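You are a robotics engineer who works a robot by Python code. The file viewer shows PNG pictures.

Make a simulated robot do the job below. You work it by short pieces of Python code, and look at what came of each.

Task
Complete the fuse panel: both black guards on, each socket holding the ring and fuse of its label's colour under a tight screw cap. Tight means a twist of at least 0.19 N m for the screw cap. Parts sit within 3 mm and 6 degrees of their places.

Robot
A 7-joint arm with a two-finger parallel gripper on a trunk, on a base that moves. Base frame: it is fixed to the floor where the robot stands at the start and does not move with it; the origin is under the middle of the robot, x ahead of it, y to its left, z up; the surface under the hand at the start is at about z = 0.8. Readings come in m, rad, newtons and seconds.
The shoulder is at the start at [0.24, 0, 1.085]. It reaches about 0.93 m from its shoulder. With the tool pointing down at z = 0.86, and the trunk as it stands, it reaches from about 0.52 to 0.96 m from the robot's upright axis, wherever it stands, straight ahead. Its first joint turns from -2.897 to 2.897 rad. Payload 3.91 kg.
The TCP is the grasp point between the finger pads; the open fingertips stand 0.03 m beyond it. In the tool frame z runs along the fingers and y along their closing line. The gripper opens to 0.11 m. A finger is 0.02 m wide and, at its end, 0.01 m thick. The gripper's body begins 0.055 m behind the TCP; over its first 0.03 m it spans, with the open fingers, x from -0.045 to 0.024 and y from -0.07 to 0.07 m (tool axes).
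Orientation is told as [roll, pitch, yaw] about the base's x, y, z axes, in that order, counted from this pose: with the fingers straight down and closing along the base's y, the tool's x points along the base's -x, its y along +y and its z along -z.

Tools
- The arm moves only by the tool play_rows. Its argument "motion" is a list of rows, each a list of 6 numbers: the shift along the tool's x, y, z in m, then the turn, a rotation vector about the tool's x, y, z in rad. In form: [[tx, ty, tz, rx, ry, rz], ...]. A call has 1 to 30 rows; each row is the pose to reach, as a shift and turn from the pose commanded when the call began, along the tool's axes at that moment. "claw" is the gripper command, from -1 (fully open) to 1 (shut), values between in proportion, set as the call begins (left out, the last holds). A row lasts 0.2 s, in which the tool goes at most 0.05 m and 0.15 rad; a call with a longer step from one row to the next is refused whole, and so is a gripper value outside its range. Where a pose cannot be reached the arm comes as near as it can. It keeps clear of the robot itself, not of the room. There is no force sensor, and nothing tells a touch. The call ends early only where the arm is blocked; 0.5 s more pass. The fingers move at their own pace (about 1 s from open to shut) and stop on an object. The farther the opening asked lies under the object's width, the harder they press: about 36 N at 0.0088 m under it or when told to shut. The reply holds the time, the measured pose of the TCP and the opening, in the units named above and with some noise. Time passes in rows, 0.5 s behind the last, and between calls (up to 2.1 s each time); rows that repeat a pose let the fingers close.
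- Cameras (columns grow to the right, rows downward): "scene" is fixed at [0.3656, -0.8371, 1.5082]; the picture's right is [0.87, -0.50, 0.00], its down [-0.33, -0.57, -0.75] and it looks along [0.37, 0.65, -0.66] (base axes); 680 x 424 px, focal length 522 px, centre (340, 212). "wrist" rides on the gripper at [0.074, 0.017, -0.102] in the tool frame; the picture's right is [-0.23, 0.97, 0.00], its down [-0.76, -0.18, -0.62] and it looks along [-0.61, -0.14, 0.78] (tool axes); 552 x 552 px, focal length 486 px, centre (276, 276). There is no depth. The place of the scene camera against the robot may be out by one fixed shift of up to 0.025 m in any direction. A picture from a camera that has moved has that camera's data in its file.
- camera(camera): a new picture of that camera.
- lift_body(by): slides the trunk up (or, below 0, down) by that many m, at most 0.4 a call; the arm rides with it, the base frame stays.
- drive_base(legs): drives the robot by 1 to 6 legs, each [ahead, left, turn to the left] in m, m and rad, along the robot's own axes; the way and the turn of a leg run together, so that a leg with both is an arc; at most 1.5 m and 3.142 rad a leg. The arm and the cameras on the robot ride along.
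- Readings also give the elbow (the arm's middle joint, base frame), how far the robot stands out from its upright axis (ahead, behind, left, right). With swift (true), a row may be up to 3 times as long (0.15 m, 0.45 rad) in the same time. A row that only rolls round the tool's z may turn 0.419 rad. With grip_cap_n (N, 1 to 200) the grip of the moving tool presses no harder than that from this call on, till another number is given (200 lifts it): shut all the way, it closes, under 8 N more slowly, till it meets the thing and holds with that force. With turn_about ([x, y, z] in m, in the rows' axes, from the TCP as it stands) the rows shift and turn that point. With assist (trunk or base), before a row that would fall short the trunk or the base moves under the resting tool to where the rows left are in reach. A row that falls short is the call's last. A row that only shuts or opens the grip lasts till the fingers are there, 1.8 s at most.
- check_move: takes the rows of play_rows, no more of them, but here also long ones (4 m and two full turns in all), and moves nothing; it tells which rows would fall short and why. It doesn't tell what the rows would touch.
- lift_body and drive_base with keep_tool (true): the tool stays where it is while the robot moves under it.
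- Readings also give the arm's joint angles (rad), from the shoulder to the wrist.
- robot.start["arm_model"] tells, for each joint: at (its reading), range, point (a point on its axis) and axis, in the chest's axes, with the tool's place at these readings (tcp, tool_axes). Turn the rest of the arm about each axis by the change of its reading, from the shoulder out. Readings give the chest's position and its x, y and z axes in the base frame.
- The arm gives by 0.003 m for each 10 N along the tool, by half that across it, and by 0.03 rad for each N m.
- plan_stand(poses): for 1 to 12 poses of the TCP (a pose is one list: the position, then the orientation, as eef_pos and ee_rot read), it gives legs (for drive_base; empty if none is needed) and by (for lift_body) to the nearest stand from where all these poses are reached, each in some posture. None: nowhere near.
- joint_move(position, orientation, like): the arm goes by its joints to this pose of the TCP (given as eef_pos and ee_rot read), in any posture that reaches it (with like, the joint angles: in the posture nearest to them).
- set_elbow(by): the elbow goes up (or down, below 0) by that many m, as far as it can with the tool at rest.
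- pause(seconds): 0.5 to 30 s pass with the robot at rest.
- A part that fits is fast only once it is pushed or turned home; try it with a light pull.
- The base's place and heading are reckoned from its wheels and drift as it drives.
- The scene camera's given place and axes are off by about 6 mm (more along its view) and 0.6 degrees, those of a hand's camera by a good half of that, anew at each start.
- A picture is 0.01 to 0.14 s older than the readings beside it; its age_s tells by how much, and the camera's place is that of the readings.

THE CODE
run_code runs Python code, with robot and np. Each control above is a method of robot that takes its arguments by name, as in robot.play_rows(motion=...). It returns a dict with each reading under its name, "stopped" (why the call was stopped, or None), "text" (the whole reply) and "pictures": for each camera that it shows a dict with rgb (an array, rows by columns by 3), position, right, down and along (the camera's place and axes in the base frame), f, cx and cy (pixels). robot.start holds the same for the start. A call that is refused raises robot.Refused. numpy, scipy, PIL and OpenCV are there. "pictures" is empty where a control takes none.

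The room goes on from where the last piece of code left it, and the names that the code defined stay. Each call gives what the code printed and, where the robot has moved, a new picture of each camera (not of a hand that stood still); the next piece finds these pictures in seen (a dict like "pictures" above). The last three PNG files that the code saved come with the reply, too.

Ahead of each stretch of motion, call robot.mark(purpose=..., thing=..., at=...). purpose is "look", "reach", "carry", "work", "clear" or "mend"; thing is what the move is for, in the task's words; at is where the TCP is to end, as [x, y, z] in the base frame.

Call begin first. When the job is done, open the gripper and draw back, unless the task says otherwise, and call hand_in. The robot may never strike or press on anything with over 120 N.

Request:
begin()

```text
The code runs in /workdir/runs/start0.
clock: 0.0
eef_pos: [0.5254, 0.0027, 1.1627]
ee_rot: [-0.001, 0.0, 0.001]
grip_width: 0.1101
joint angles: [1.257, 1.976, -0.874, 2.159, -0.824, 1.847, -1.981]
elbow: [0.3656, -0.2948, 1.2435]
trunk travel left (down, up): [-0.6, 0.082]
robot x, y, heading: [-0.0013, -0.0007, 0.0]
stands out: [0.572, 0.34, 0.34, 0.365]
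chest position: [0.1394, 0.001, 1.0855]
chest axes: [[1.0, 0.0, 0.0], [0.0, 1.0, 0.0], [0.0, 0.0, 1.0]]
at 0 s; pictures: scene, wrist
```

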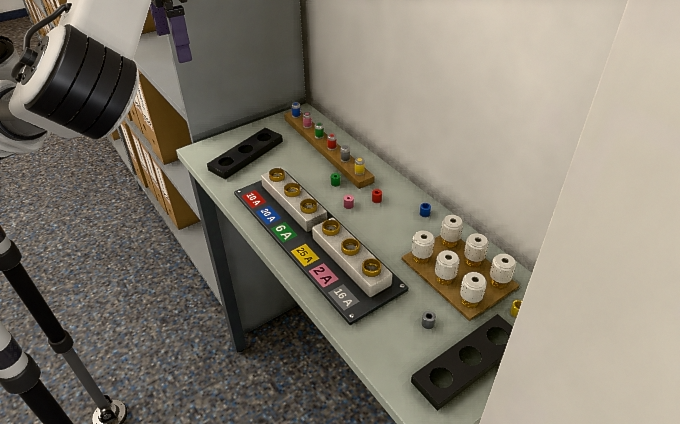

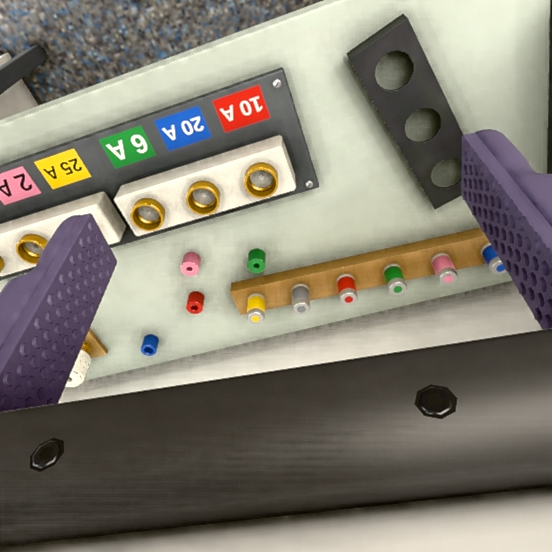

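```python
from PIL import Image
import cv2, json
s=robot.start
for k,v in s.items():
    if k not in('pictures','text'): print(k,v)
for k,p in s['pictures'].items():
    print(k,{a:b for a,b in p.items() if a!='rgb'})
def crop(p,x0,y0,x1,y1,sc,name):
    im=Image.fromarray(p['rgb']).crop((x0,y0,x1,y1)).resize((int((x1-x0)*sc),int((y1-y0)*sc)),Image.LANCZOS); im.save(name)
crop(s['pictures']['scene'],170,80,400,280,5,'a.png')
crop(s['pictures']['scene'],300,190,560,424,4.5,'b.png')
crop(s['pictures']['wrist'],0,0,552,420,2.2,'c.png')
print([a for a in dir(robot) if not a.startswith('_')])
```

```text
stopped None
clock 0.0
eef_pos [0.5254, 0.0027, 1.1627]
ee_rot [-0.001, 0.0, 0.001]
grip_width 0.1101
joint angles [1.257, 1.976, -0.874, 2.159, -0.824, 1.847, -1.981]
elbow [0.3656, -0.2948, 1.2435]
trunk travel left (down, up) [-0.6, 0.082]
robot x, y, heading [-0.0013, -0.0007, 0.0]
stands out [0.572, 0.34, 0.34, 0.365]
chest position [0.1394, 0.001, 1.0855]
chest axes [[1.0, 0.0, 0.0], [0.0, 1.0, 0.0], [0.0, 0.0, 1.0]]
arm_model {'at': [1.25594, 1.97484, -0.87441, 2.1595, -0.8231, 1.84603, -1.98095], 'range': [[-2.86234, 2.86234], [-1.15192, 2.16421], [-2.56563, 2.56563], [0.03491, 2.56563], [-2.86234, 2.86234], [-2.00713, 2.00713], [-3.00197, 3.00197]], 'point': [[0.1, 0.0, 0.1], [0.1, 0.0, 0.0], [0.1307, -0.0944, 0.0425], [0.2255, -0.2979, 0.1623], [0.2908, -0.2125, 0.2168], [0.3847, 0.0035, 0.2834], [0.3847, 0.0035, 0.2134]], 'axis': [[0.0, 0.0, -1.0], [-0.9509, -0.3096, 0.0], [0.2847, -0.8743, 0.3932], [-0.7033, 0.0882, 0.7054], [0.3837, 0.8825, 0.2721], [-0.917, 0.3988, -0.0003], [0.0004, 0.0002, -1.0]], 'slides': [False, False, False, False, False, False, False], 'tcp': [0.3848, 0.0035, 0.0784], 'tool_axes': [[-1.0, 0.0001, -0.0004], [0.0001, 1.0, 0.0002], [0.0004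, 0.0002, -1.0]]}
scene {'position': array([ 0.3656, -0.8371,  1.5082]), 'right': array([ 0.8672, -0.4979,  0.    ]), 'down': array([-0.3288, -0.5726, -0.751 ]), 'along': array([ 0.3739,  0.6513, -0.6603]), 'f': 522.2, 'cx': 340.0, 'cy': 212.0, 'age_s': 0.018}
wrist {'position': array([0.4498, 0.0209, 1.2663]), 'right': array([ 2.274e-01,  9.738e-01, -6.000e-04]), 'down': array([ 0.7615, -0.1774,  0.6234]), 'along': array([ 0.607 , -0.1422, -0.7819]), 'f': 485.9, 'cx': 276.0, 'cy': 276.0, 'age_s': 0.025}
['Refused', 'start']
at 0 s; pictures: a.png, b.png, c.png
```

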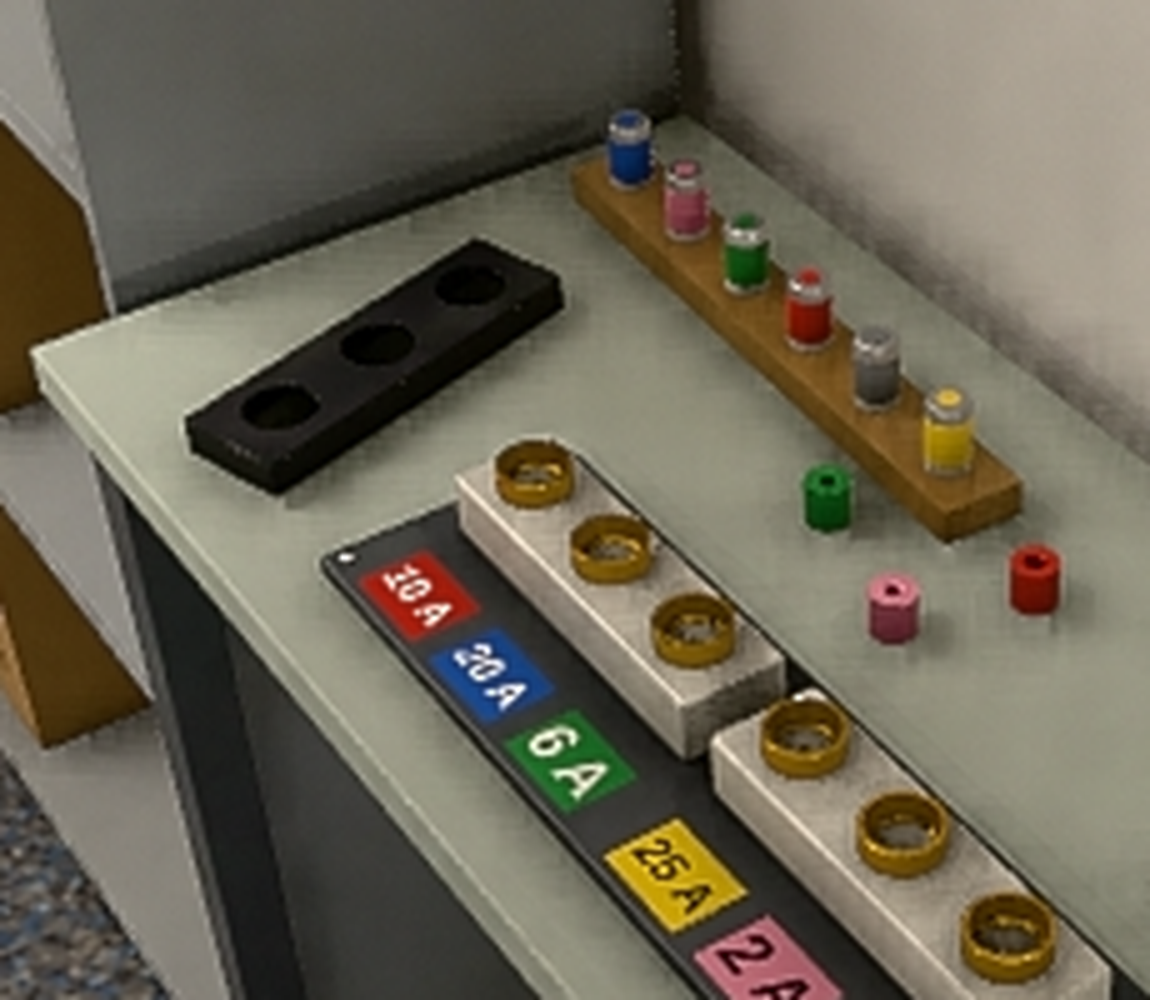

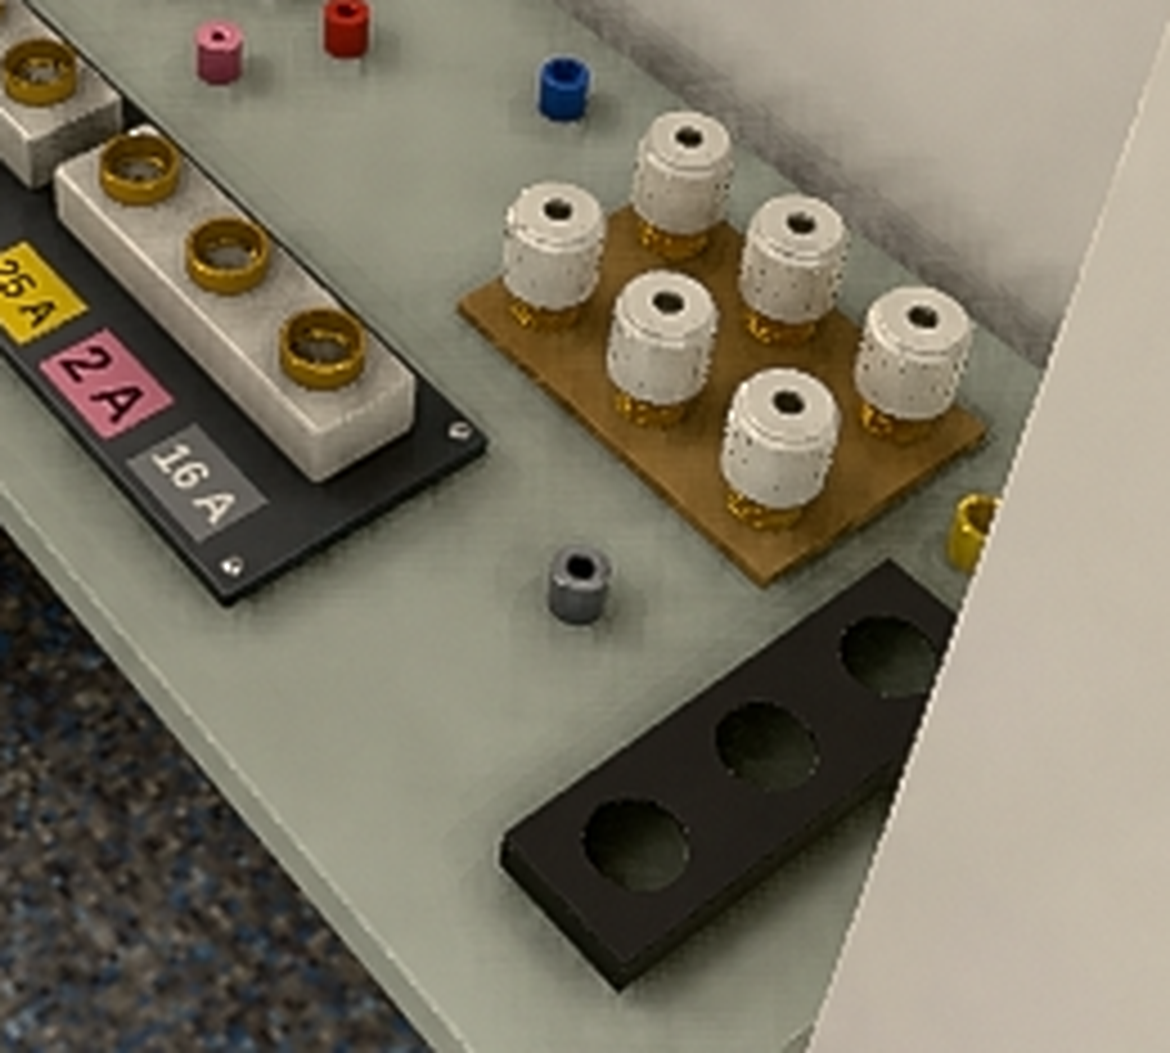

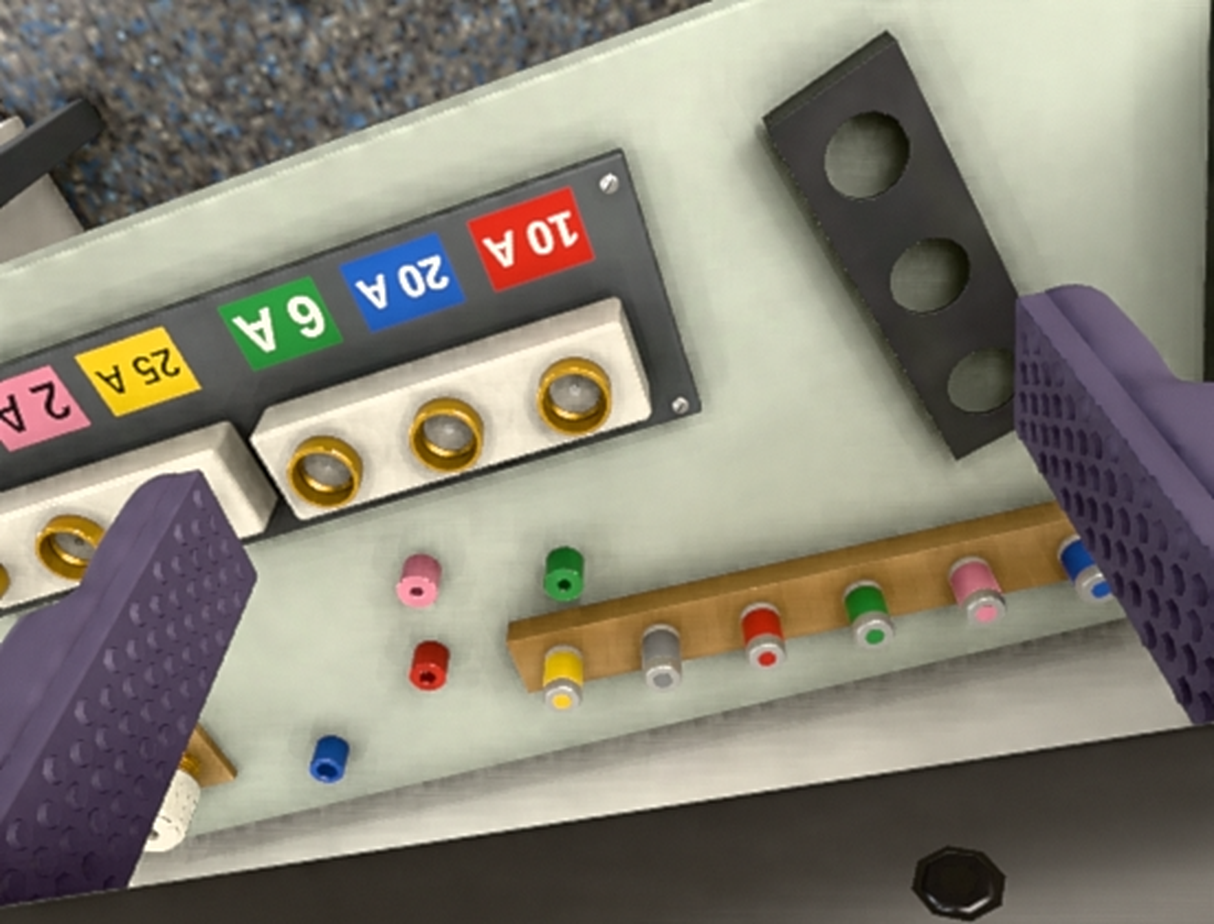

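```python
def avg(cam,n=6):
    ps=[robot.camera(camera=cam) for i in range(n)]
    p=dict(ps[-1]['pictures'][cam])
    p['rgb']=np.mean([q['pictures'][cam]['rgb'].astype(float) for q in ps],0).round().astype(np.uint8)
    for k in('position','right','down','along'):
        p[k]=np.mean([q['pictures'][cam][k] for q in ps],0)
    p['eef']=np.mean([q['eef_pos'] for q in ps],0); p['rot']=np.mean([q['ee_rot'] for q in ps],0)
    p['w']=np.mean([q['grip_width'] for q in ps])
    p['all']=[(q['eef_pos'],q['ee_rot'],q['pictures'][cam]['position'],q['clock']) for q in ps]
    return p
S0=avg('scene'); W0=avg('wrist')
print(W0['all'])
def ray(p,u,v):
    d=p['along']+p['right']*(u-p['cx'])/p['f']+p['down']*(v-p['cy'])/p['f']
    return np.array(p['position']),d/np.linalg.norm(d)
def onz(p,u,v,z):
    o,d=ray(p,u,v); return o+d*(z-o[2])/d[2]
def proj(p,X):
    X=np.asarray(X,float)-p['position']
    z=X@p['along']
    return np.stack([p['cx']+p['f']*(X@p['right'])/z,p['cy']+p['f']*(X@p['down'])/z],-1)
def tri(obs):
    A=np.zeros((3,3));b=np.zeros(3);R=[]
    for p,u,v in obs:
        o,d=ray(p,u,v);M=np.eye(3)-np.outer(d,d);A+=M;b+=M@o;R.append((M,o))
    X=np.linalg.solve(A,b)
    return X,[round(float(np.linalg.norm(M@(X-o))),4) for M,o in R]
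np.set_printoptions(precision=4,suppress=True,linewidth=150)
a=lambda x,y:(170+x/5-.5,80+y/5-.5)
b=lambda x,y:(300+x/4.5-.5,190+y/4.5-.5)
c=lambda x,y:(x/2.2-.5,y/2.2-.5)
pairs={'s1':(a(534,464),c(574,398)),'s2':(a(610,541),c(446,437)),'s3':(a(693,621),c(324,474)),'s4':(a(805,728),c(70,550)),
'rg':(a(827,479),c(563,584)),'rp':(a(893,590),c(416,591)),'rr':(a(1036,560),c(428,677)),'rb':(b(565,71),c(327,770)),
'fy':(a(949,399),c(561,701)),'fgrey':(a(877,336),c(663,679)),'fr':(a(810,276),c(766,659)),'fg':(a(746,221),c(875,636)),'fp':(a(685,168),c(986,613)),'fb':(a(629,119),c(1101,589)),
'screw':(a(346,556),c(609,183)),'g1':(a(280,405),c(866,155)),'g2':(a(378,345),c(929,275))}
for k,(p,q) in pairs.items():
    print(k,*tri([(S0,*p),(W0,*q)]))
crop(S0,170,80,400,280,5,'a.png')
crop(S0,300,190,560,424,4.5,'b.png')
crop(W0,80,130,360,370,4.5,'c.png')
```

```text
Traceback (most recent call last):
  File "code2", line 12, in <module>
    S0=avg('scene'); W0=avg('wrist')
  File "code2", line 8, in avg
    p['eef']=np.mean([q['eef_pos'] for q in ps],0); p['rot']=np.mean([q['ee_rot'] for q in ps],0)
                      ~^^^^^^^^^^^
KeyError: 'eef_pos'
at 0 s; pictures: none, as the robot has not moved
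```

```python
r=robot.camera(camera='wrist'); print({k:v for k,v in r.items() if k!='pictures'})
def avg(cam,n=6):
    ps=[robot.camera(camera=cam) for i in range(n)]
    p=dict(ps[-1]['pictures'][cam])
    p['rgb']=np.mean([q['pictures'][cam]['rgb'].astype(float) for q in ps],0).round().astype(np.uint8)
    for k in('position','right','down','along'):
        p[k]=np.mean([q['pictures'][cam][k] for q in ps],0)
    p['all']=np.array([np.r_[q['pictures'][cam]['position'],q['pictures'][cam]['along']] for q in ps])
    return p
S0=avg('scene'); W0=avg('wrist')
np.set_printoptions(precision=4,suppress=True,linewidth=150)
print(W0['all'])
def ray(p,u,v):
    d=p['along']+p['right']*(u-p['cx'])/p['f']+p['down']*(v-p['cy'])/p['f']
    return np.array(p['position']),d/np.linalg.norm(d)
def onz(p,u,v,z):
    o,d=ray(p,u,v); return o+d*(z-o[2])/d[2]
def proj(p,X):
    X=np.asarray(X,float)-p['position']
    z=X@p['along']
    return np.stack([p['cx']+p['f']*(X@p['right'])/z,p['cy']+p['f']*(X@p['down'])/z],-1)
def tri(obs):
    A=np.zeros((3,3));b=np.zeros(3);R=[]
    for p,u,v in obs:
        o,d=ray(p,u,v);M=np.eye(3)-np.outer(d,d);A+=M;b+=M@o;R.append((M,o))
    X=np.linalg.solve(A,b)
    return X,[round(float(np.linalg.norm(M@(X-o))),4) for M,o in R]
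a=lambda x,y:(170+x/5-.5,80+y/5-.5)
b=lambda x,y:(300+x/4.5-.5,190+y/4.5-.5)
c=lambda x,y:(x/2.2-.5,y/2.2-.5)
pairs={'s1':(a(534,464),c(574,398)),'s2':(a(610,541),c(446,437)),'s3':(a(693,621),c(324,474)),'s4':(a(805,728),c(70,550)),
'rg':(a(827,479),c(563,584)),'rp':(a(893,590),c(416,591)),'rr':(a(1036,560),c(428,677)),'rb':(b(565,71),c(327,770)),
'fy':(a(949,399),c(561,701)),'fgrey':(a(877,336),c(663,679)),'fr':(a(810,276),c(766,659)),'fg':(a(746,221),c(875,636)),'fp':(a(685,168),c(986,613)),'fb':(a(629,119),c(1101,589)),
'screw':(a(346,556),c(609,183)),'g1':(a(280,405),c(866,155)),'g2':(a(378,345),c(929,275))}
for k,(p,q) in pairs.items():
    print(k,*tri([(S0,*p),(W0,*q)]))
crop(S0,170,80,400,280,5,'a.png')
crop(S0,300,190,560,424,4.5,'b.png')
crop(W0,80,130,360,370,4.5,'c.png')
```

```text
{'stopped': None, 'text': 'taken', 'taken': ''}
[[ 0.4498  0.0209  1.2663  0.607  -0.1422 -0.7819]
 [ 0.4498  0.0209  1.2663  0.607  -0.1422 -0.7819]
 [ 0.4498  0.0209  1.2663  0.607  -0.1422 -0.7819]
 [ 0.4498  0.0209  1.2663  0.607  -0.1422 -0.7819]
 [ 0.4498  0.0209  1.2663  0.607  -0.1422 -0.7819]
 [ 0.4498  0.0209  1.2663  0.607  -0.1422 -0.7819]]
s1 [ 0.6629 -0.0411  0.8669] [0.0129, 0.0129]
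s2 [ 0.6687 -0.0996  0.8655] [0.0126, 0.0126]
s3 [ 0.6747 -0.1583  0.8651] [0.0129, 0.0129]
s4 [ 0.6661 -0.2634  0.8993] [0.0117, 0.0117]
rg [ 0.7793 -0.077   0.8367] [0.0133, 0.0133]
rp [ 0.7667 -0.1523  0.8362] [0.0132, 0.0132]
rr [ 0.8258 -0.1662  0.8362] [0.0138, 0.0138]
rb [ 0.884 -0.25   0.836] [0.0142, 0.0142]
fy [ 0.8312 -0.0905  0.8669] [0.013, 0.013]
fgrey [ 0.8287 -0.0354  0.8664] [0.0132, 0.0132]
fr [0.826  0.0182 0.8675] [0.0131, 0.0131]
fg [0.8235 0.0732 0.8669] [0.013, 0.013]
fp [0.8201 0.1271 0.8678] [0.0129, 0.0129]
fb [0.8177 0.1811 0.8676] [0.0129, 0.0129]
screw [ 0.59   -0.0098  0.83  ] [0.0109, 0.0109]
g1 [0.5998 0.0894 0.8402] [0.0114, 0.0114]
g2 [0.6547 0.1119 0.838 ] [0.0117, 0.0117]
at 0 s; pictures: a.png, b.png, c.png
```

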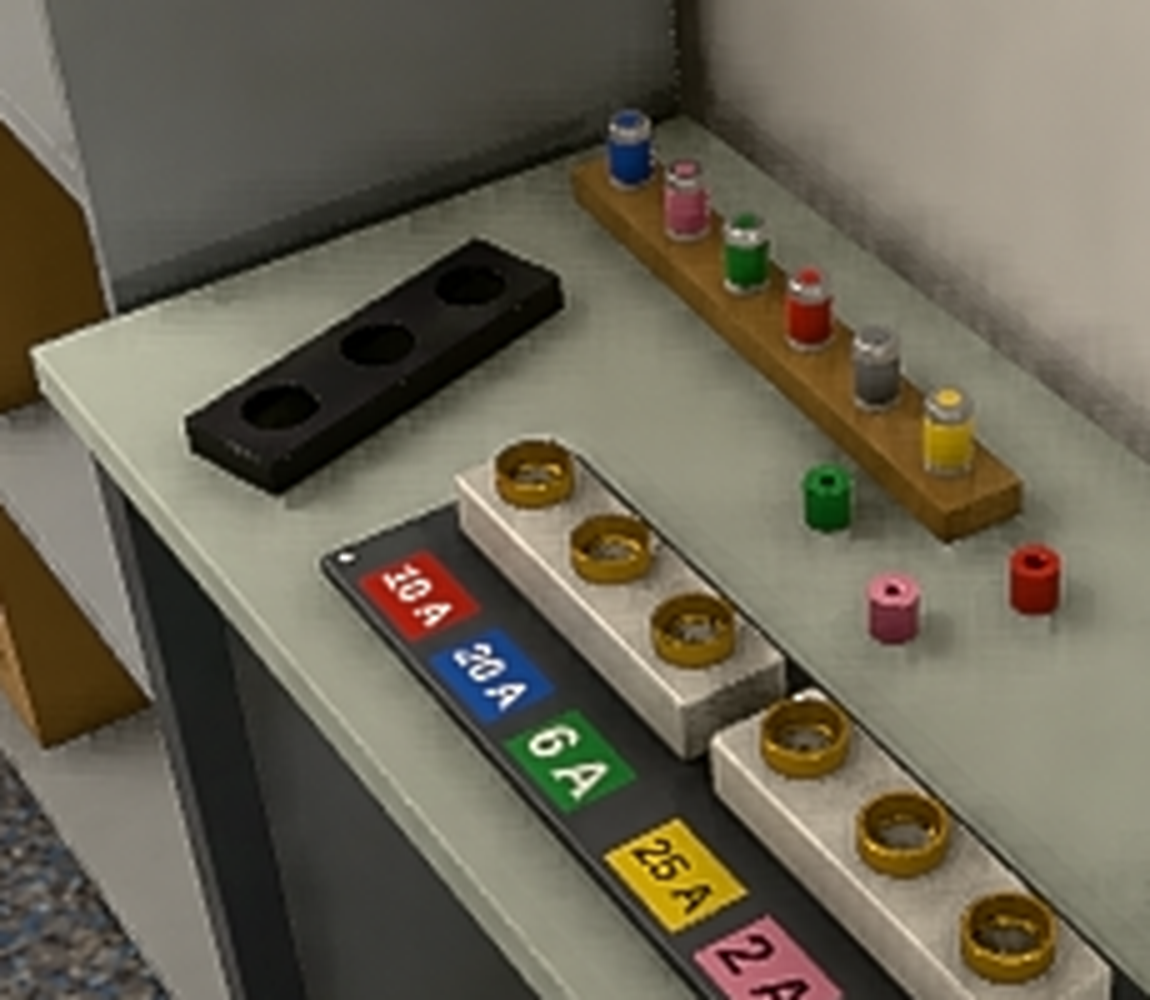

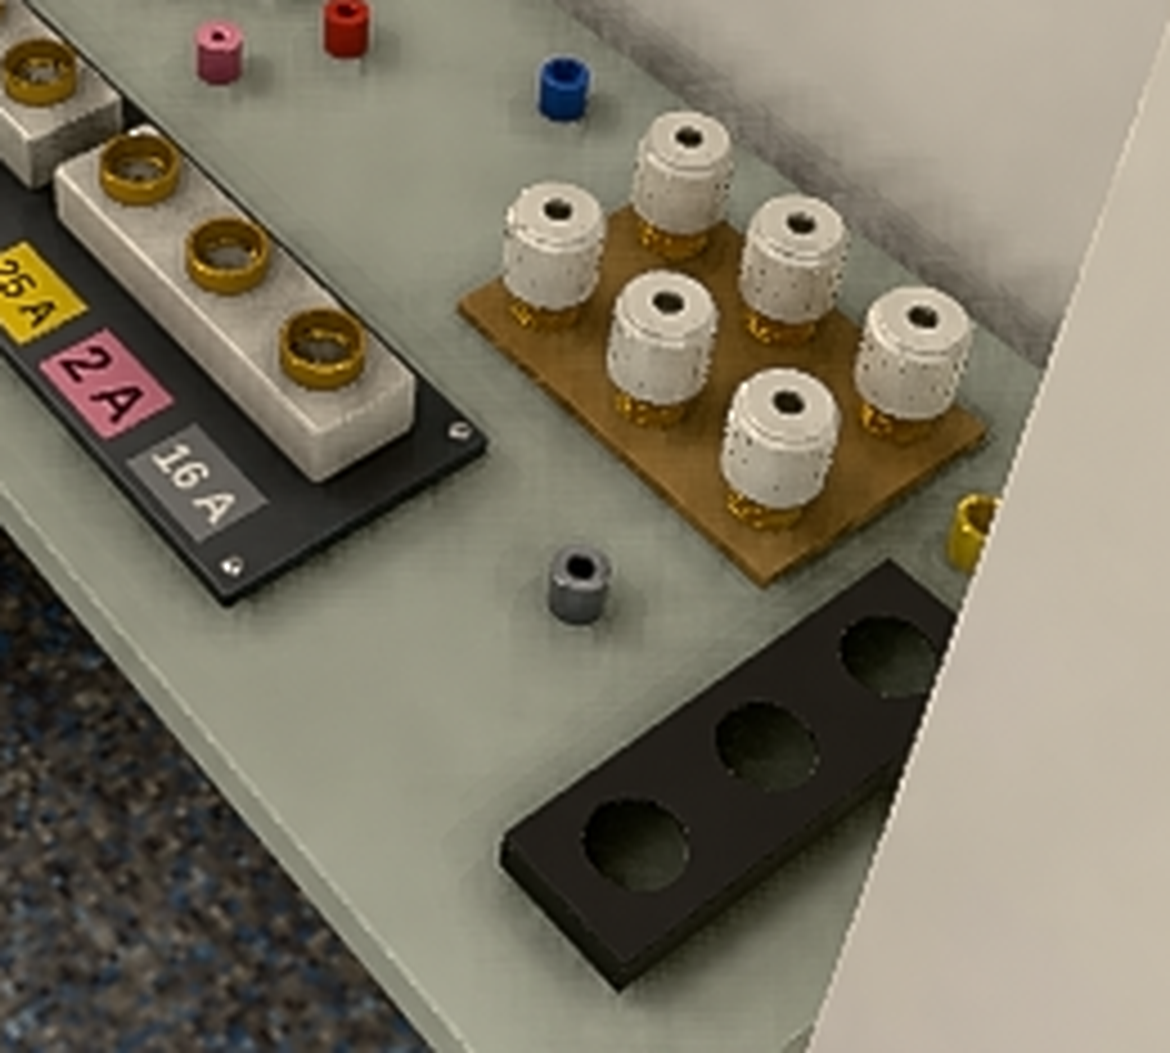

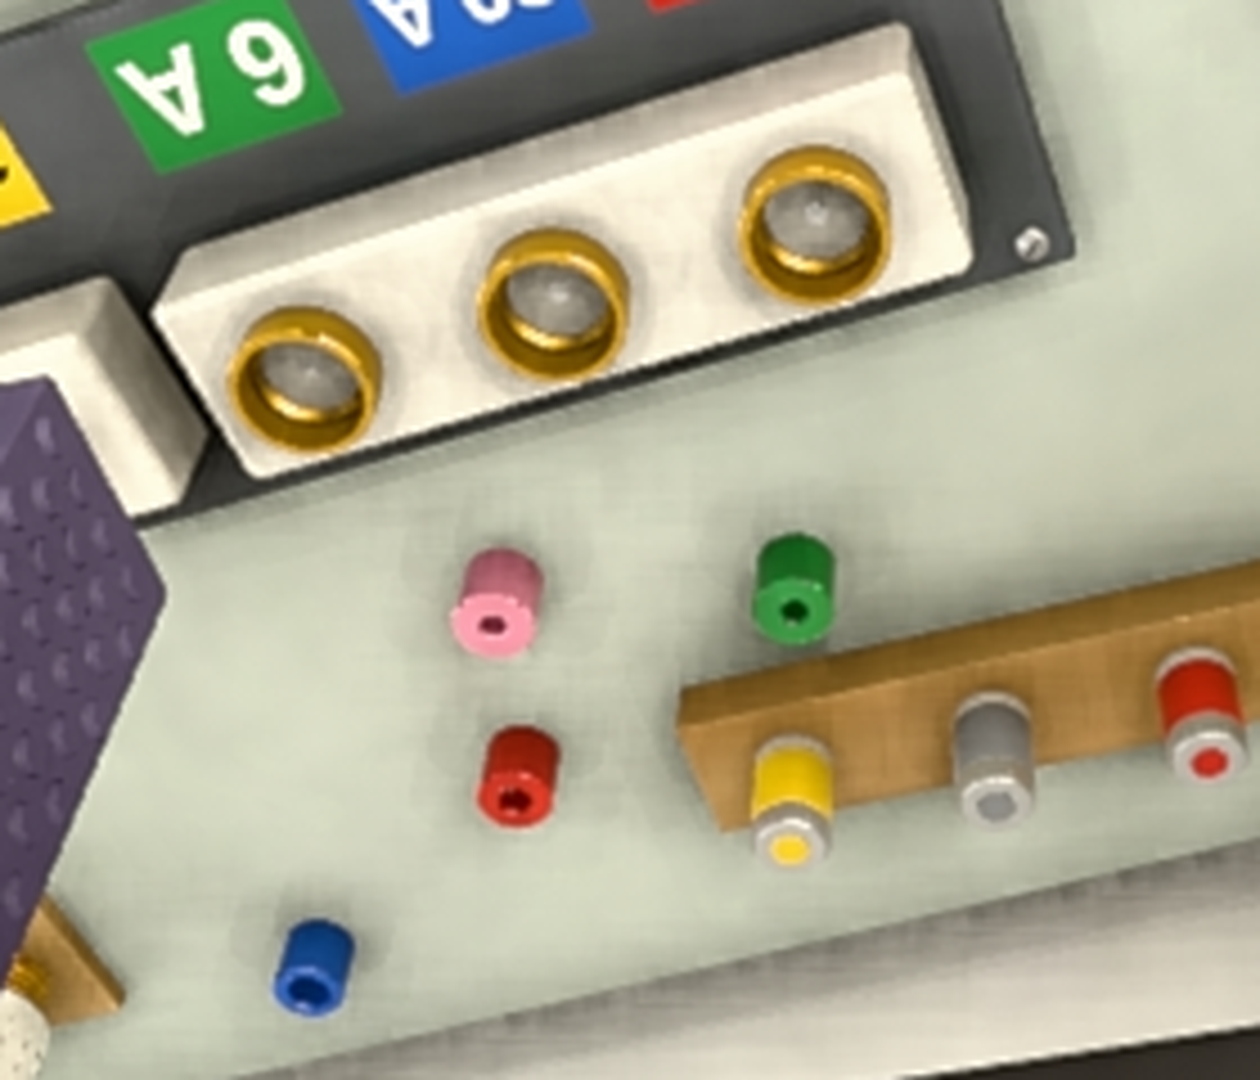

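```python
from scipy.optimize import least_squares
from scipy.spatial.transform import Rotation as Rot
pairs['s5']=(a(903,824),c(70,550)); del pairs['s4']
pairs['pc1']=(a(321,560),c(623,150))
pairs['rack']=(a(949,516),c(509,640))
def shifted(p,x):
    q=dict(p); R=Rot.from_rotvec(x[3:6]).as_matrix()
    q['position']=p['position']+x[:3]
    for k in('right','down','along'): q[k]=R@p[k]
    return q
def res(x):
    S=shifted(S0,x); r=[]; Z={}
    for k,(p,q) in pairs.items():
        X,_=tri([(S,*p),(W0,*q)]); Z[k]=X[2]
        r+=list((proj(S,X)-p)/0.5)+list((proj(W0,X)-q)/0.5)
    for g in (['s1','s2','s3','s5'],['rg','rp','rr','rb'],['fy','fgrey','fr','fg','fp','fb']):
        z=np.array([Z[k] for k in g]); r+=list((z-z.mean())/0.001)
    r+=list(x[:3]/0.015)+list(x[3:]/0.008)
    return np.array(r)
o=least_squares(res,np.zeros(6)); print(o.x,o.cost)
S=shifted(S0,o.x)
for k,(p,q) in pairs.items(): print(k,*tri([(S,*p),(W0,*q)]))
zt=tri([(S,*pairs['rg'][0]),(W0,*pairs['rg'][1])])[0][2]-0.02
print('zt',zt)
for n,uv,z in [('tableFL',a(33,352),zt),('tableBL',a(682,113),zt),('front',b(468,1050),zt),('right end',b(790,1040),zt),('back',b(1040,365),zt),('ryel',b(982,513),zt+.02),('rgrey',b(580,567),zt+.02),
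 ('g2a',b(636,845),zt+.015),('g2b',b(767,746),zt+.015),('g2c',b(888,657),zt+.015),('s4',b(139,160),zt+.05),('s6',b(322,339),zt+.05),
 ('c1',b(558,209),zt+.06),('c2',b(668,302),zt+.06),('c3',b(787,402),zt+.06),('c4',b(688,137),zt+.06),('c5',b(800,223),zt+.06),('c6',b(923,317),zt+.06),('shelf',a(115,312),zt)]:
    print(n,onz(S,*uv,z))
for uv in [c(240,826),c(1000,645),c(0,270),c(700,0)]: print(onz(W0,*uv,zt))
```

```text
[-0.0219 -0.0012 -0.016  -0.0001  0.0045 -0.007 ] 5.705282061507213
s1 [ 0.6557 -0.0424  0.8534] [0.0004, 0.0004]
s2 [ 0.661  -0.1018  0.8528] [0.0001, 0.0001]
s3 [ 0.6664 -0.1612  0.853 ] [0.0, 0.0]
rg [ 0.7716 -0.0786  0.8248] [0.0001, 0.0001]
rp [ 0.7585 -0.1545  0.8245] [0.0002, 0.0002]
rr [ 0.8174 -0.1682  0.825 ] [0.0001, 0.0001]
rb [ 0.8752 -0.2521  0.8251] [0.0002, 0.0002]
fy [ 0.8229 -0.0922  0.856 ] [0.0004, 0.0004]
fgrey [ 0.8207 -0.0368  0.8554] [0.0001, 0.0001]
fr [0.8183 0.0171 0.8564] [0.0001, 0.0001]
fg [0.8161 0.0724 0.8557] [0.0001, 0.0001]
fp [0.8131 0.1267 0.8564] [0.0, 0.0]
fb [0.811  0.1812 0.856 ] [0.0001, 0.0001]
screw [ 0.5828 -0.0102  0.8138] [0.0006, 0.0006]
g1 [0.5938 0.0921 0.822 ] [0.0001, 0.0001]
g2 [0.6492 0.1144 0.8212] [0.0002, 0.0002]
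s5 [ 0.6782 -0.2943  0.8537] [0.0002, 0.0002]
pc1 [ 0.5736 -0.0021  0.8092] [0.0002, 0.0002]
rack [ 0.807  -0.1188  0.8182] [0.0, 0.0]
zt 0.8048302142595305
tableFL [0.5173 0.2133 0.8048]
tableBL [0.8753 0.2548 0.8048]
front [ 0.5893 -0.584   0.8048]
right end [ 0.6755 -0.6308  0.8048]
back [ 0.9442 -0.4699  0.8048]
ryel [ 0.8565 -0.5215  0.8248]
rgrey [ 0.7181 -0.4678  0.8248]
g2a [ 0.6694 -0.5612  0.8198]
g2b [ 0.7293 -0.5544  0.8198]
g2c [ 0.788  -0.5484  0.8198]
s4 [ 0.6726 -0.2356  0.8548]
s6 [ 0.683  -0.3539  0.8548]
c1 [ 0.7921 -0.3505  0.8648]
c2 [ 0.7971 -0.4104  0.8648]
c3 [ 0.8023 -0.4696  0.8648]
c4 [ 0.8613 -0.3438  0.8648]
c5 [ 0.8667 -0.4033  0.8648]
c6 [ 0.8724 -0.4634  0.8648]
shelf [0.5604 0.2259 0.8048]
[ 0.9317 -0.3413  0.8048]
[0.8844 0.1474 0.8048]
[ 0.5613 -0.2809  0.8048]
[0.5282 0.0381 0.8048]
at 0 s; pictures: none, as the robot has not moved
```

```python
poses=[[0.65,0.114,0.84,0,0,0.38],[0.73,-0.554,0.84,0,0,0.1],[0.8565,-0.5215,0.845,0,0,0.09],[0.875,-0.252,0.845,0,0,0.09],[0.811,0.181,0.87,0,0,0.09],[0.872,-0.463,0.87,0,0,0.09],[0.656,-0.042,0.88,0,0,0.09],[0.683,-0.354,0.88,0,0,0.09],[0.66,-0.1,0.88,0,0,-1.5]]
print(robot.plan_stand(poses=poses))
crop(S0,0,0,340,424,2.5,'a.png')
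```

```text
{'stopped': None, 'text': 'legs: [[0.15, -0.15, 0.0]]\nby: 0.0', 'legs': [[0.15, -0.15, 0.0]], 'by': 0.0, 'pictures': {}}
at 0 s; pictures: scene, wrist, a.png
```

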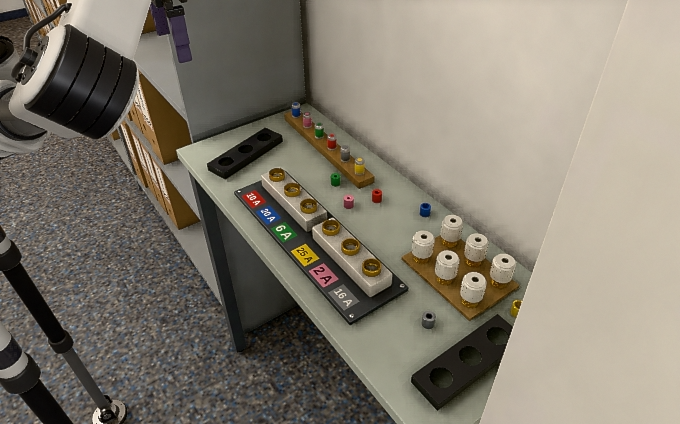

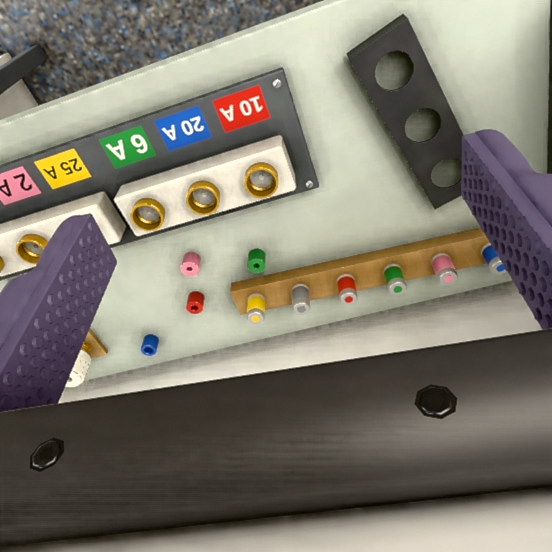

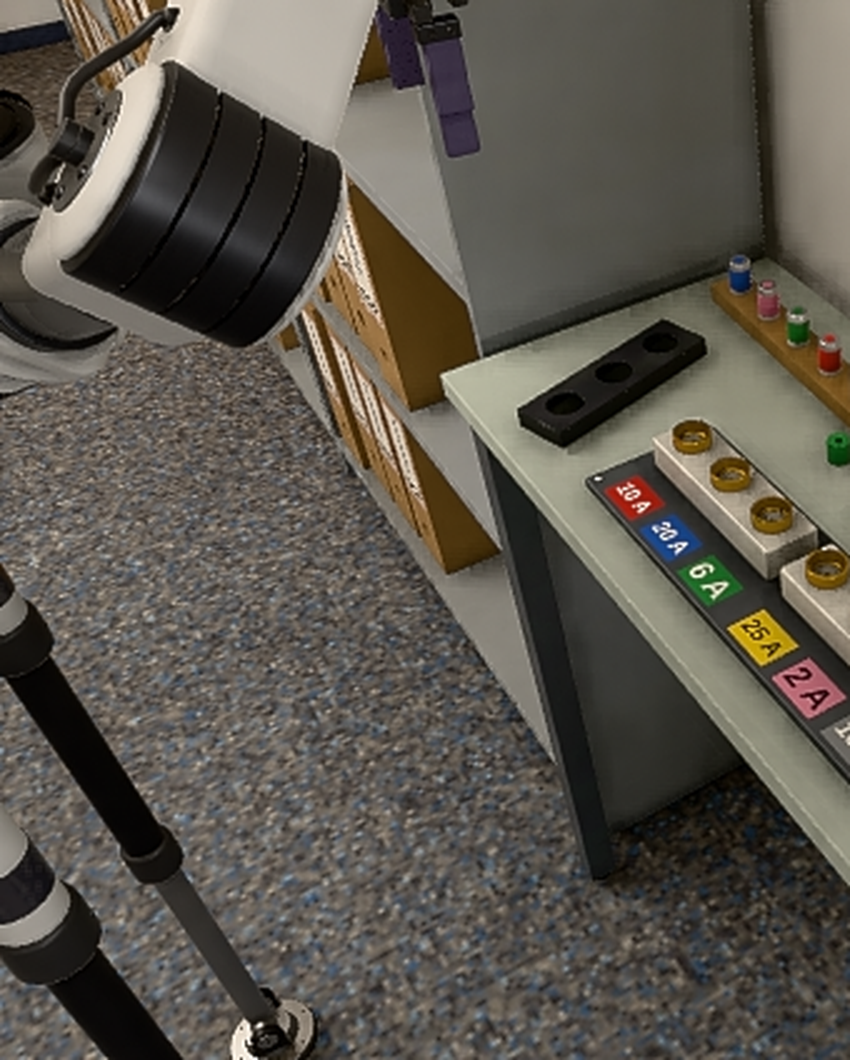

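```python
LOG=[]; VIEWS={}
def show(r,keys=('clock','eef_pos','ee_rot','grip_width','joint angles','elbow','stopped')):
    print({k:r.get(k) for k in keys})
robot.mark(purpose='reach',thing='black guard',at=[0.605,-0.177,1.163])
r=robot.drive_base(legs=[[0.08,-0.18,0.0]]); LOG.append(r)
print(r['text'])
W1=avg('wrist'); S1=avg('scene',3); VIEWS['W1']=W1
print({k:v for k,v in W1.items() if k!='rgb'})
crop(W1,0,0,552,420,2.4,'c.png')
```

```text
clock: 2.3
eef_pos: [0.6046, -0.1734, 1.1629]
ee_rot: [-0.001, 0.0, 0.004]
grip_width: 0.1101
joint angles: [1.257, 1.976, -0.874, 2.159, -0.824, 1.847, -1.981]
elbow: [0.4436, -0.4732, 1.2466]
trunk travel left (down, up): [-0.6, 0.082]
robot x, y, heading: [0.082, -0.1807, 0.007]
stands out: [0.572, 0.34, 0.34, 0.365]
chest position: [0.2181, -0.1787, 1.0852]
chest axes: [[1.0, 0.0043, 0.0], [-0.0043, 1.0, 0.0002], [0.0, -0.0002, 1.0]]
{'position': array([ 0.5276, -0.1565,  1.2679]), 'right': array([0.2223, 0.975 , 0.0001]), 'down': array([ 0.7625, -0.1739,  0.6232]), 'along': array([ 0.6075, -0.1385, -0.7821]), 'f': 485.9, 'cx': 276.0, 'cy': 276.0, 'age_s': 0.039, 'all': array([[ 0.5276, -0.1565,  1.2679,  0.6075, -0.1385, -0.7821],
       [ 0.5276, -0.1565,  1.2679,  0.6075, -0.1385, -0.7821],
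       [ 0.5276, -0.1565,  1.2679,  0.6075, -0.1385, -0.7821],
       [ 0.5276, -0.1565,  1.2679,  0.6075, -0.1385, -0.7821],
       [ 0.5276, -0.1565,  1.2679,  0.6075, -0.1385, -0.7821],
       [ 0.5276, -0.1565,  1.2679,  0.6075, -0.1385, -0.7821]])}
at 2 s; pictures: scene, wrist, c.png
```

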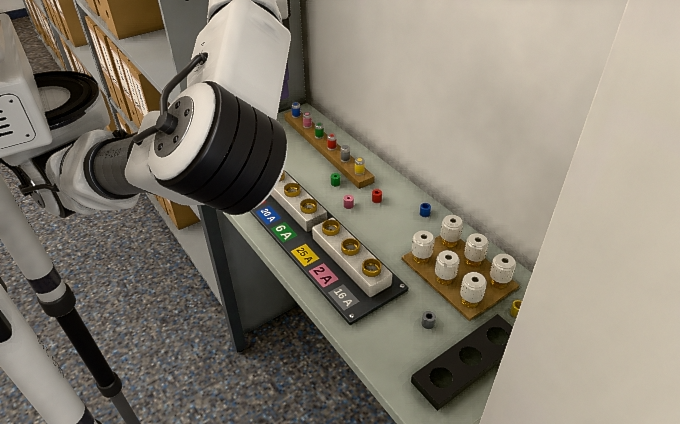

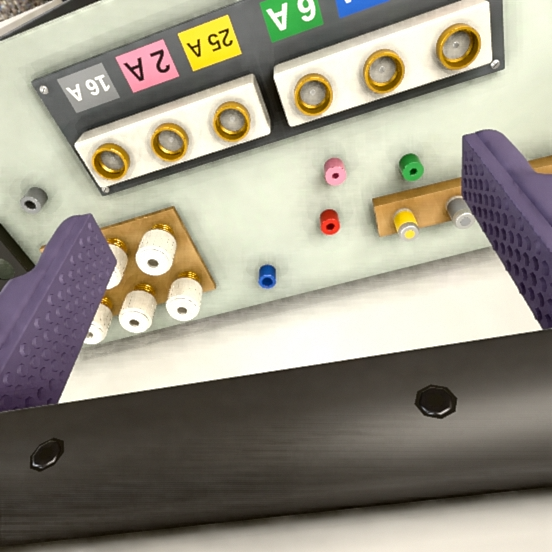

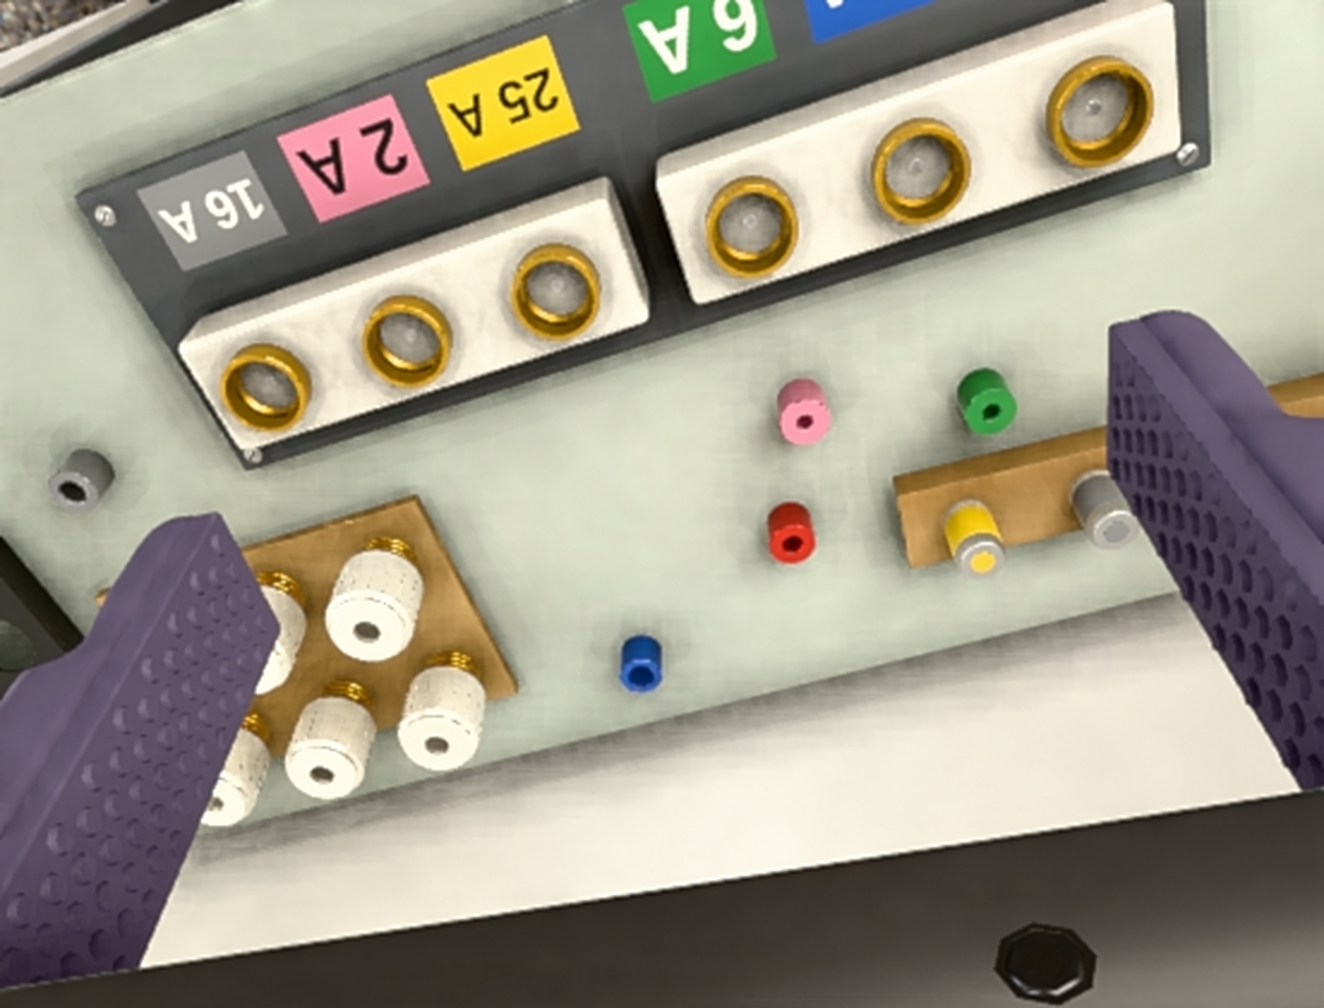

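```python
R0=np.diag([-1.,1,-1])
def Rof(rpy): return Rot.from_euler('xyz',rpy).as_matrix()@R0
def rpyof(R): return Rot.from_matrix(R@R0).as_euler('xyz')
CMD={'p':np.array([0.6035,-0.1735,1.1640]),'rpy':np.array([0,0,0.005])}
HIST=[]
def claw_of(w): return float(np.clip(1-2*w/0.11,-1,1))
def path_rows(wps,v=0.045,w=0.14,acc=0.02,blend=0.03,vend=None,wz=None):
    """wps: list of (pos,rpy). Rounded polyline, trapezoid speed. returns list of poses"""
    P=[np.r_[CMD['p'],CMD['rpy']]]+[np.r_[np.array(p,float),np.array(o,float)] for p,o in wps]
    k=v/(wz or w)
    L=lambda d:max(np.linalg.norm(d[:3]),np.linalg.norm(d[3:])*k)
    pts=[P[0]]
    for i in range(1,len(P)-1):
        l0=L(P[i]-P[i-1]); l1=L(P[i+1]-P[i])
        if l0<1e-6 or l1<1e-6: continue
        bl=blend[i-1] if np.ndim(blend) else blend
        A=P[i]-(P[i]-P[i-1])*min(bl/l0,0.5); B=P[i]+(P[i+1]-P[i])*min(bl/l1,0.5)
        for t in np.linspace(0,1,12): pts.append((1-t)**2*A+2*t*(1-t)*P[i]+t*t*B)
    pts.append(P[-1]); pts=np.array(pts)
    s=np.r_[0,np.cumsum([L(d)+1e-9 for d in np.diff(pts,axis=0)])]
    T=s[-1]; n=1
    while True:
        st=np.array([min(v,acc*(i+0.75),(vend or acc*0.6)+acc*(n-1-i)) for i in range(n)])
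        if st.sum()>=T: break
        n+=1
    ss=np.cumsum(st)*T/st.sum()
    return [np.array([np.interp(x,s,pts[:,j]) for j in range(6)]) for x in ss]
def rel(poses):
    Rc=Rof(CMD['rpy'])
    return [[float(x) for x in np.r_[Rc.T@(q[:3]-CMD['p']),Rot.from_matrix(Rc.T@Rof(q[3:])).as_rotvec()]] for q in poses]
def play(poses,width=None,cap=None,quiet=False):
    global LAST
    while len(poses):
        chunk=poses[:30]; poses=poses[30:]
        kw={}
        if width is not None: kw['claw']=claw_of(width)
        if cap is not None: kw['grip_cap_n']=cap
        r=robot.play_rows(motion=rel(chunk),**kw); LAST=r
        CMD['p']=chunk[-1][:3].copy(); CMD['rpy']=chunk[-1][3:].copy()
        HIST.append((CMD['p'].copy(),CMD['rpy'].copy(),r))
        dr=Rot.from_matrix(Rof(r['ee_rot'])@Rof(CMD['rpy']).T).as_rotvec()
        if not quiet: print('t',r['clock'],'n',len(chunk),'cmd',CMD['p'],'err mm',((np.array(r['eef_pos'])-CMD['p'])*1e3).round(1),'mrad',(dr*1e3).round(0),'w',r['grip_width'],'q',r['joint angles'],'stop',r['stopped'])
        if r['stopped']: print(r['text']); raise RuntimeError('stopped')
    return r
def go(wps,width=None,cap=None,**kw): return play(path_rows(wps,**kw),width,cap)
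def hold(n=1,width=None,cap=None): return play([np.r_[CMD['p'],CMD['rpy']]]*n,width,cap)
def check(wps):
    r=robot.check_move(motion=rel([np.r_[p,o] for p,o in wps])); print(r['text'])
def view(name,n=4):
    p=avg('wrist',n); p['cmd']=(CMD['p'].copy(),CMD['rpy'].copy()); p['r']={k:v for k,v in LAST.items() if k!='pictures'}; VIEWS[name]=p; return p
TH=0.09
check([([0.66,-0.43,1.03],[0,0,TH]),([0.73,-0.554,0.9],[0,0,TH]),([0.73,-0.554,0.84],[0,0,TH])])
robot.mark(purpose='reach',thing='black guard',at=[0.66,-0.44,1.03])
r=go([([0.66,-0.44,1.03],[0,0,TH])])
print(r['text'])
W2=view('W2'); print({k:v for k,v in W2.items() if k not in('rgb','r')})
print({k:v for k,v in r['pictures'].get('wrist',{}).items() if k!='rgb'})
crop(W2,0,0,552,420,2.4,'c.png')
```

```text
would fall short: row 2, 3 (row 2: joint 7 at its end (1 is at the shoulder); short by 0.085 m and 0.0 rad; another posture of the arm reaches the last pose; with assist the robot looks for a place from which the rows are in reach)
t 4.7 n 9 cmd [ 0.66 -0.44  1.03] err mm [ 0.6 -0.   0.3] mrad [-1.  2.  3.] w 0.1101 q [1.658, 1.714, -1.258, 1.972, -1.311, 1.799, -2.862] stop None
clock: 4.7
eef_pos: [0.6606, -0.44, 1.0303]
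ee_rot: [-0.001, 0.002, 0.093]
grip_width: 0.1101
joint angles: [1.658, 1.714, -1.258, 1.972, -1.311, 1.799, -2.862]
elbow: [0.3242, -0.5338, 1.1471]
joints allow a turn about the tool's z of: [2.094, -0.175]
trunk travel left (down, up): [-0.6, 0.082]
robot x, y, heading: [0.0821, -0.181, 0.007]
stands out: [0.627, 0.34, 0.34, 0.423]
chest position: [0.2193, -0.1787, 1.084]
chest axes: [[1.0, 0.0043, 0.0], [-0.0043, 1.0, 0.0], [0.0, 0.0, 1.0]]
{'position': array([ 0.5838, -0.4291,  1.1334]), 'right': array([ 0.1381,  0.9905, -0.0008]), 'down': array([ 0.7757, -0.1076,  0.6217]), 'along': array([ 0.6157, -0.0865, -0.7832]), 'f': 485.9, 'cx': 276.0, 'cy': 276.0, 'age_s': 0.033, 'all': array([[ 0.5838, -0.4291,  1.1334,  0.6157, -0.0865, -0.7832],
       [ 0.5838, -0.4291,  1.1334,  0.6157, -0.0865, -0.7832],
       [ 0.5838, -0.4291,  1.1334,  0.6157, -0.0865, -0.7832],
       [ 0.5838, -0.4291,  1.1334,  0.6157, -0.0865, -0.7832]]), 'cmd': (array([ 0.66, -0.44,  1.03]), array([0.  , 0.  , 0.09]))}
{}
at 5 s; pictures: scene, wrist, c.png
```

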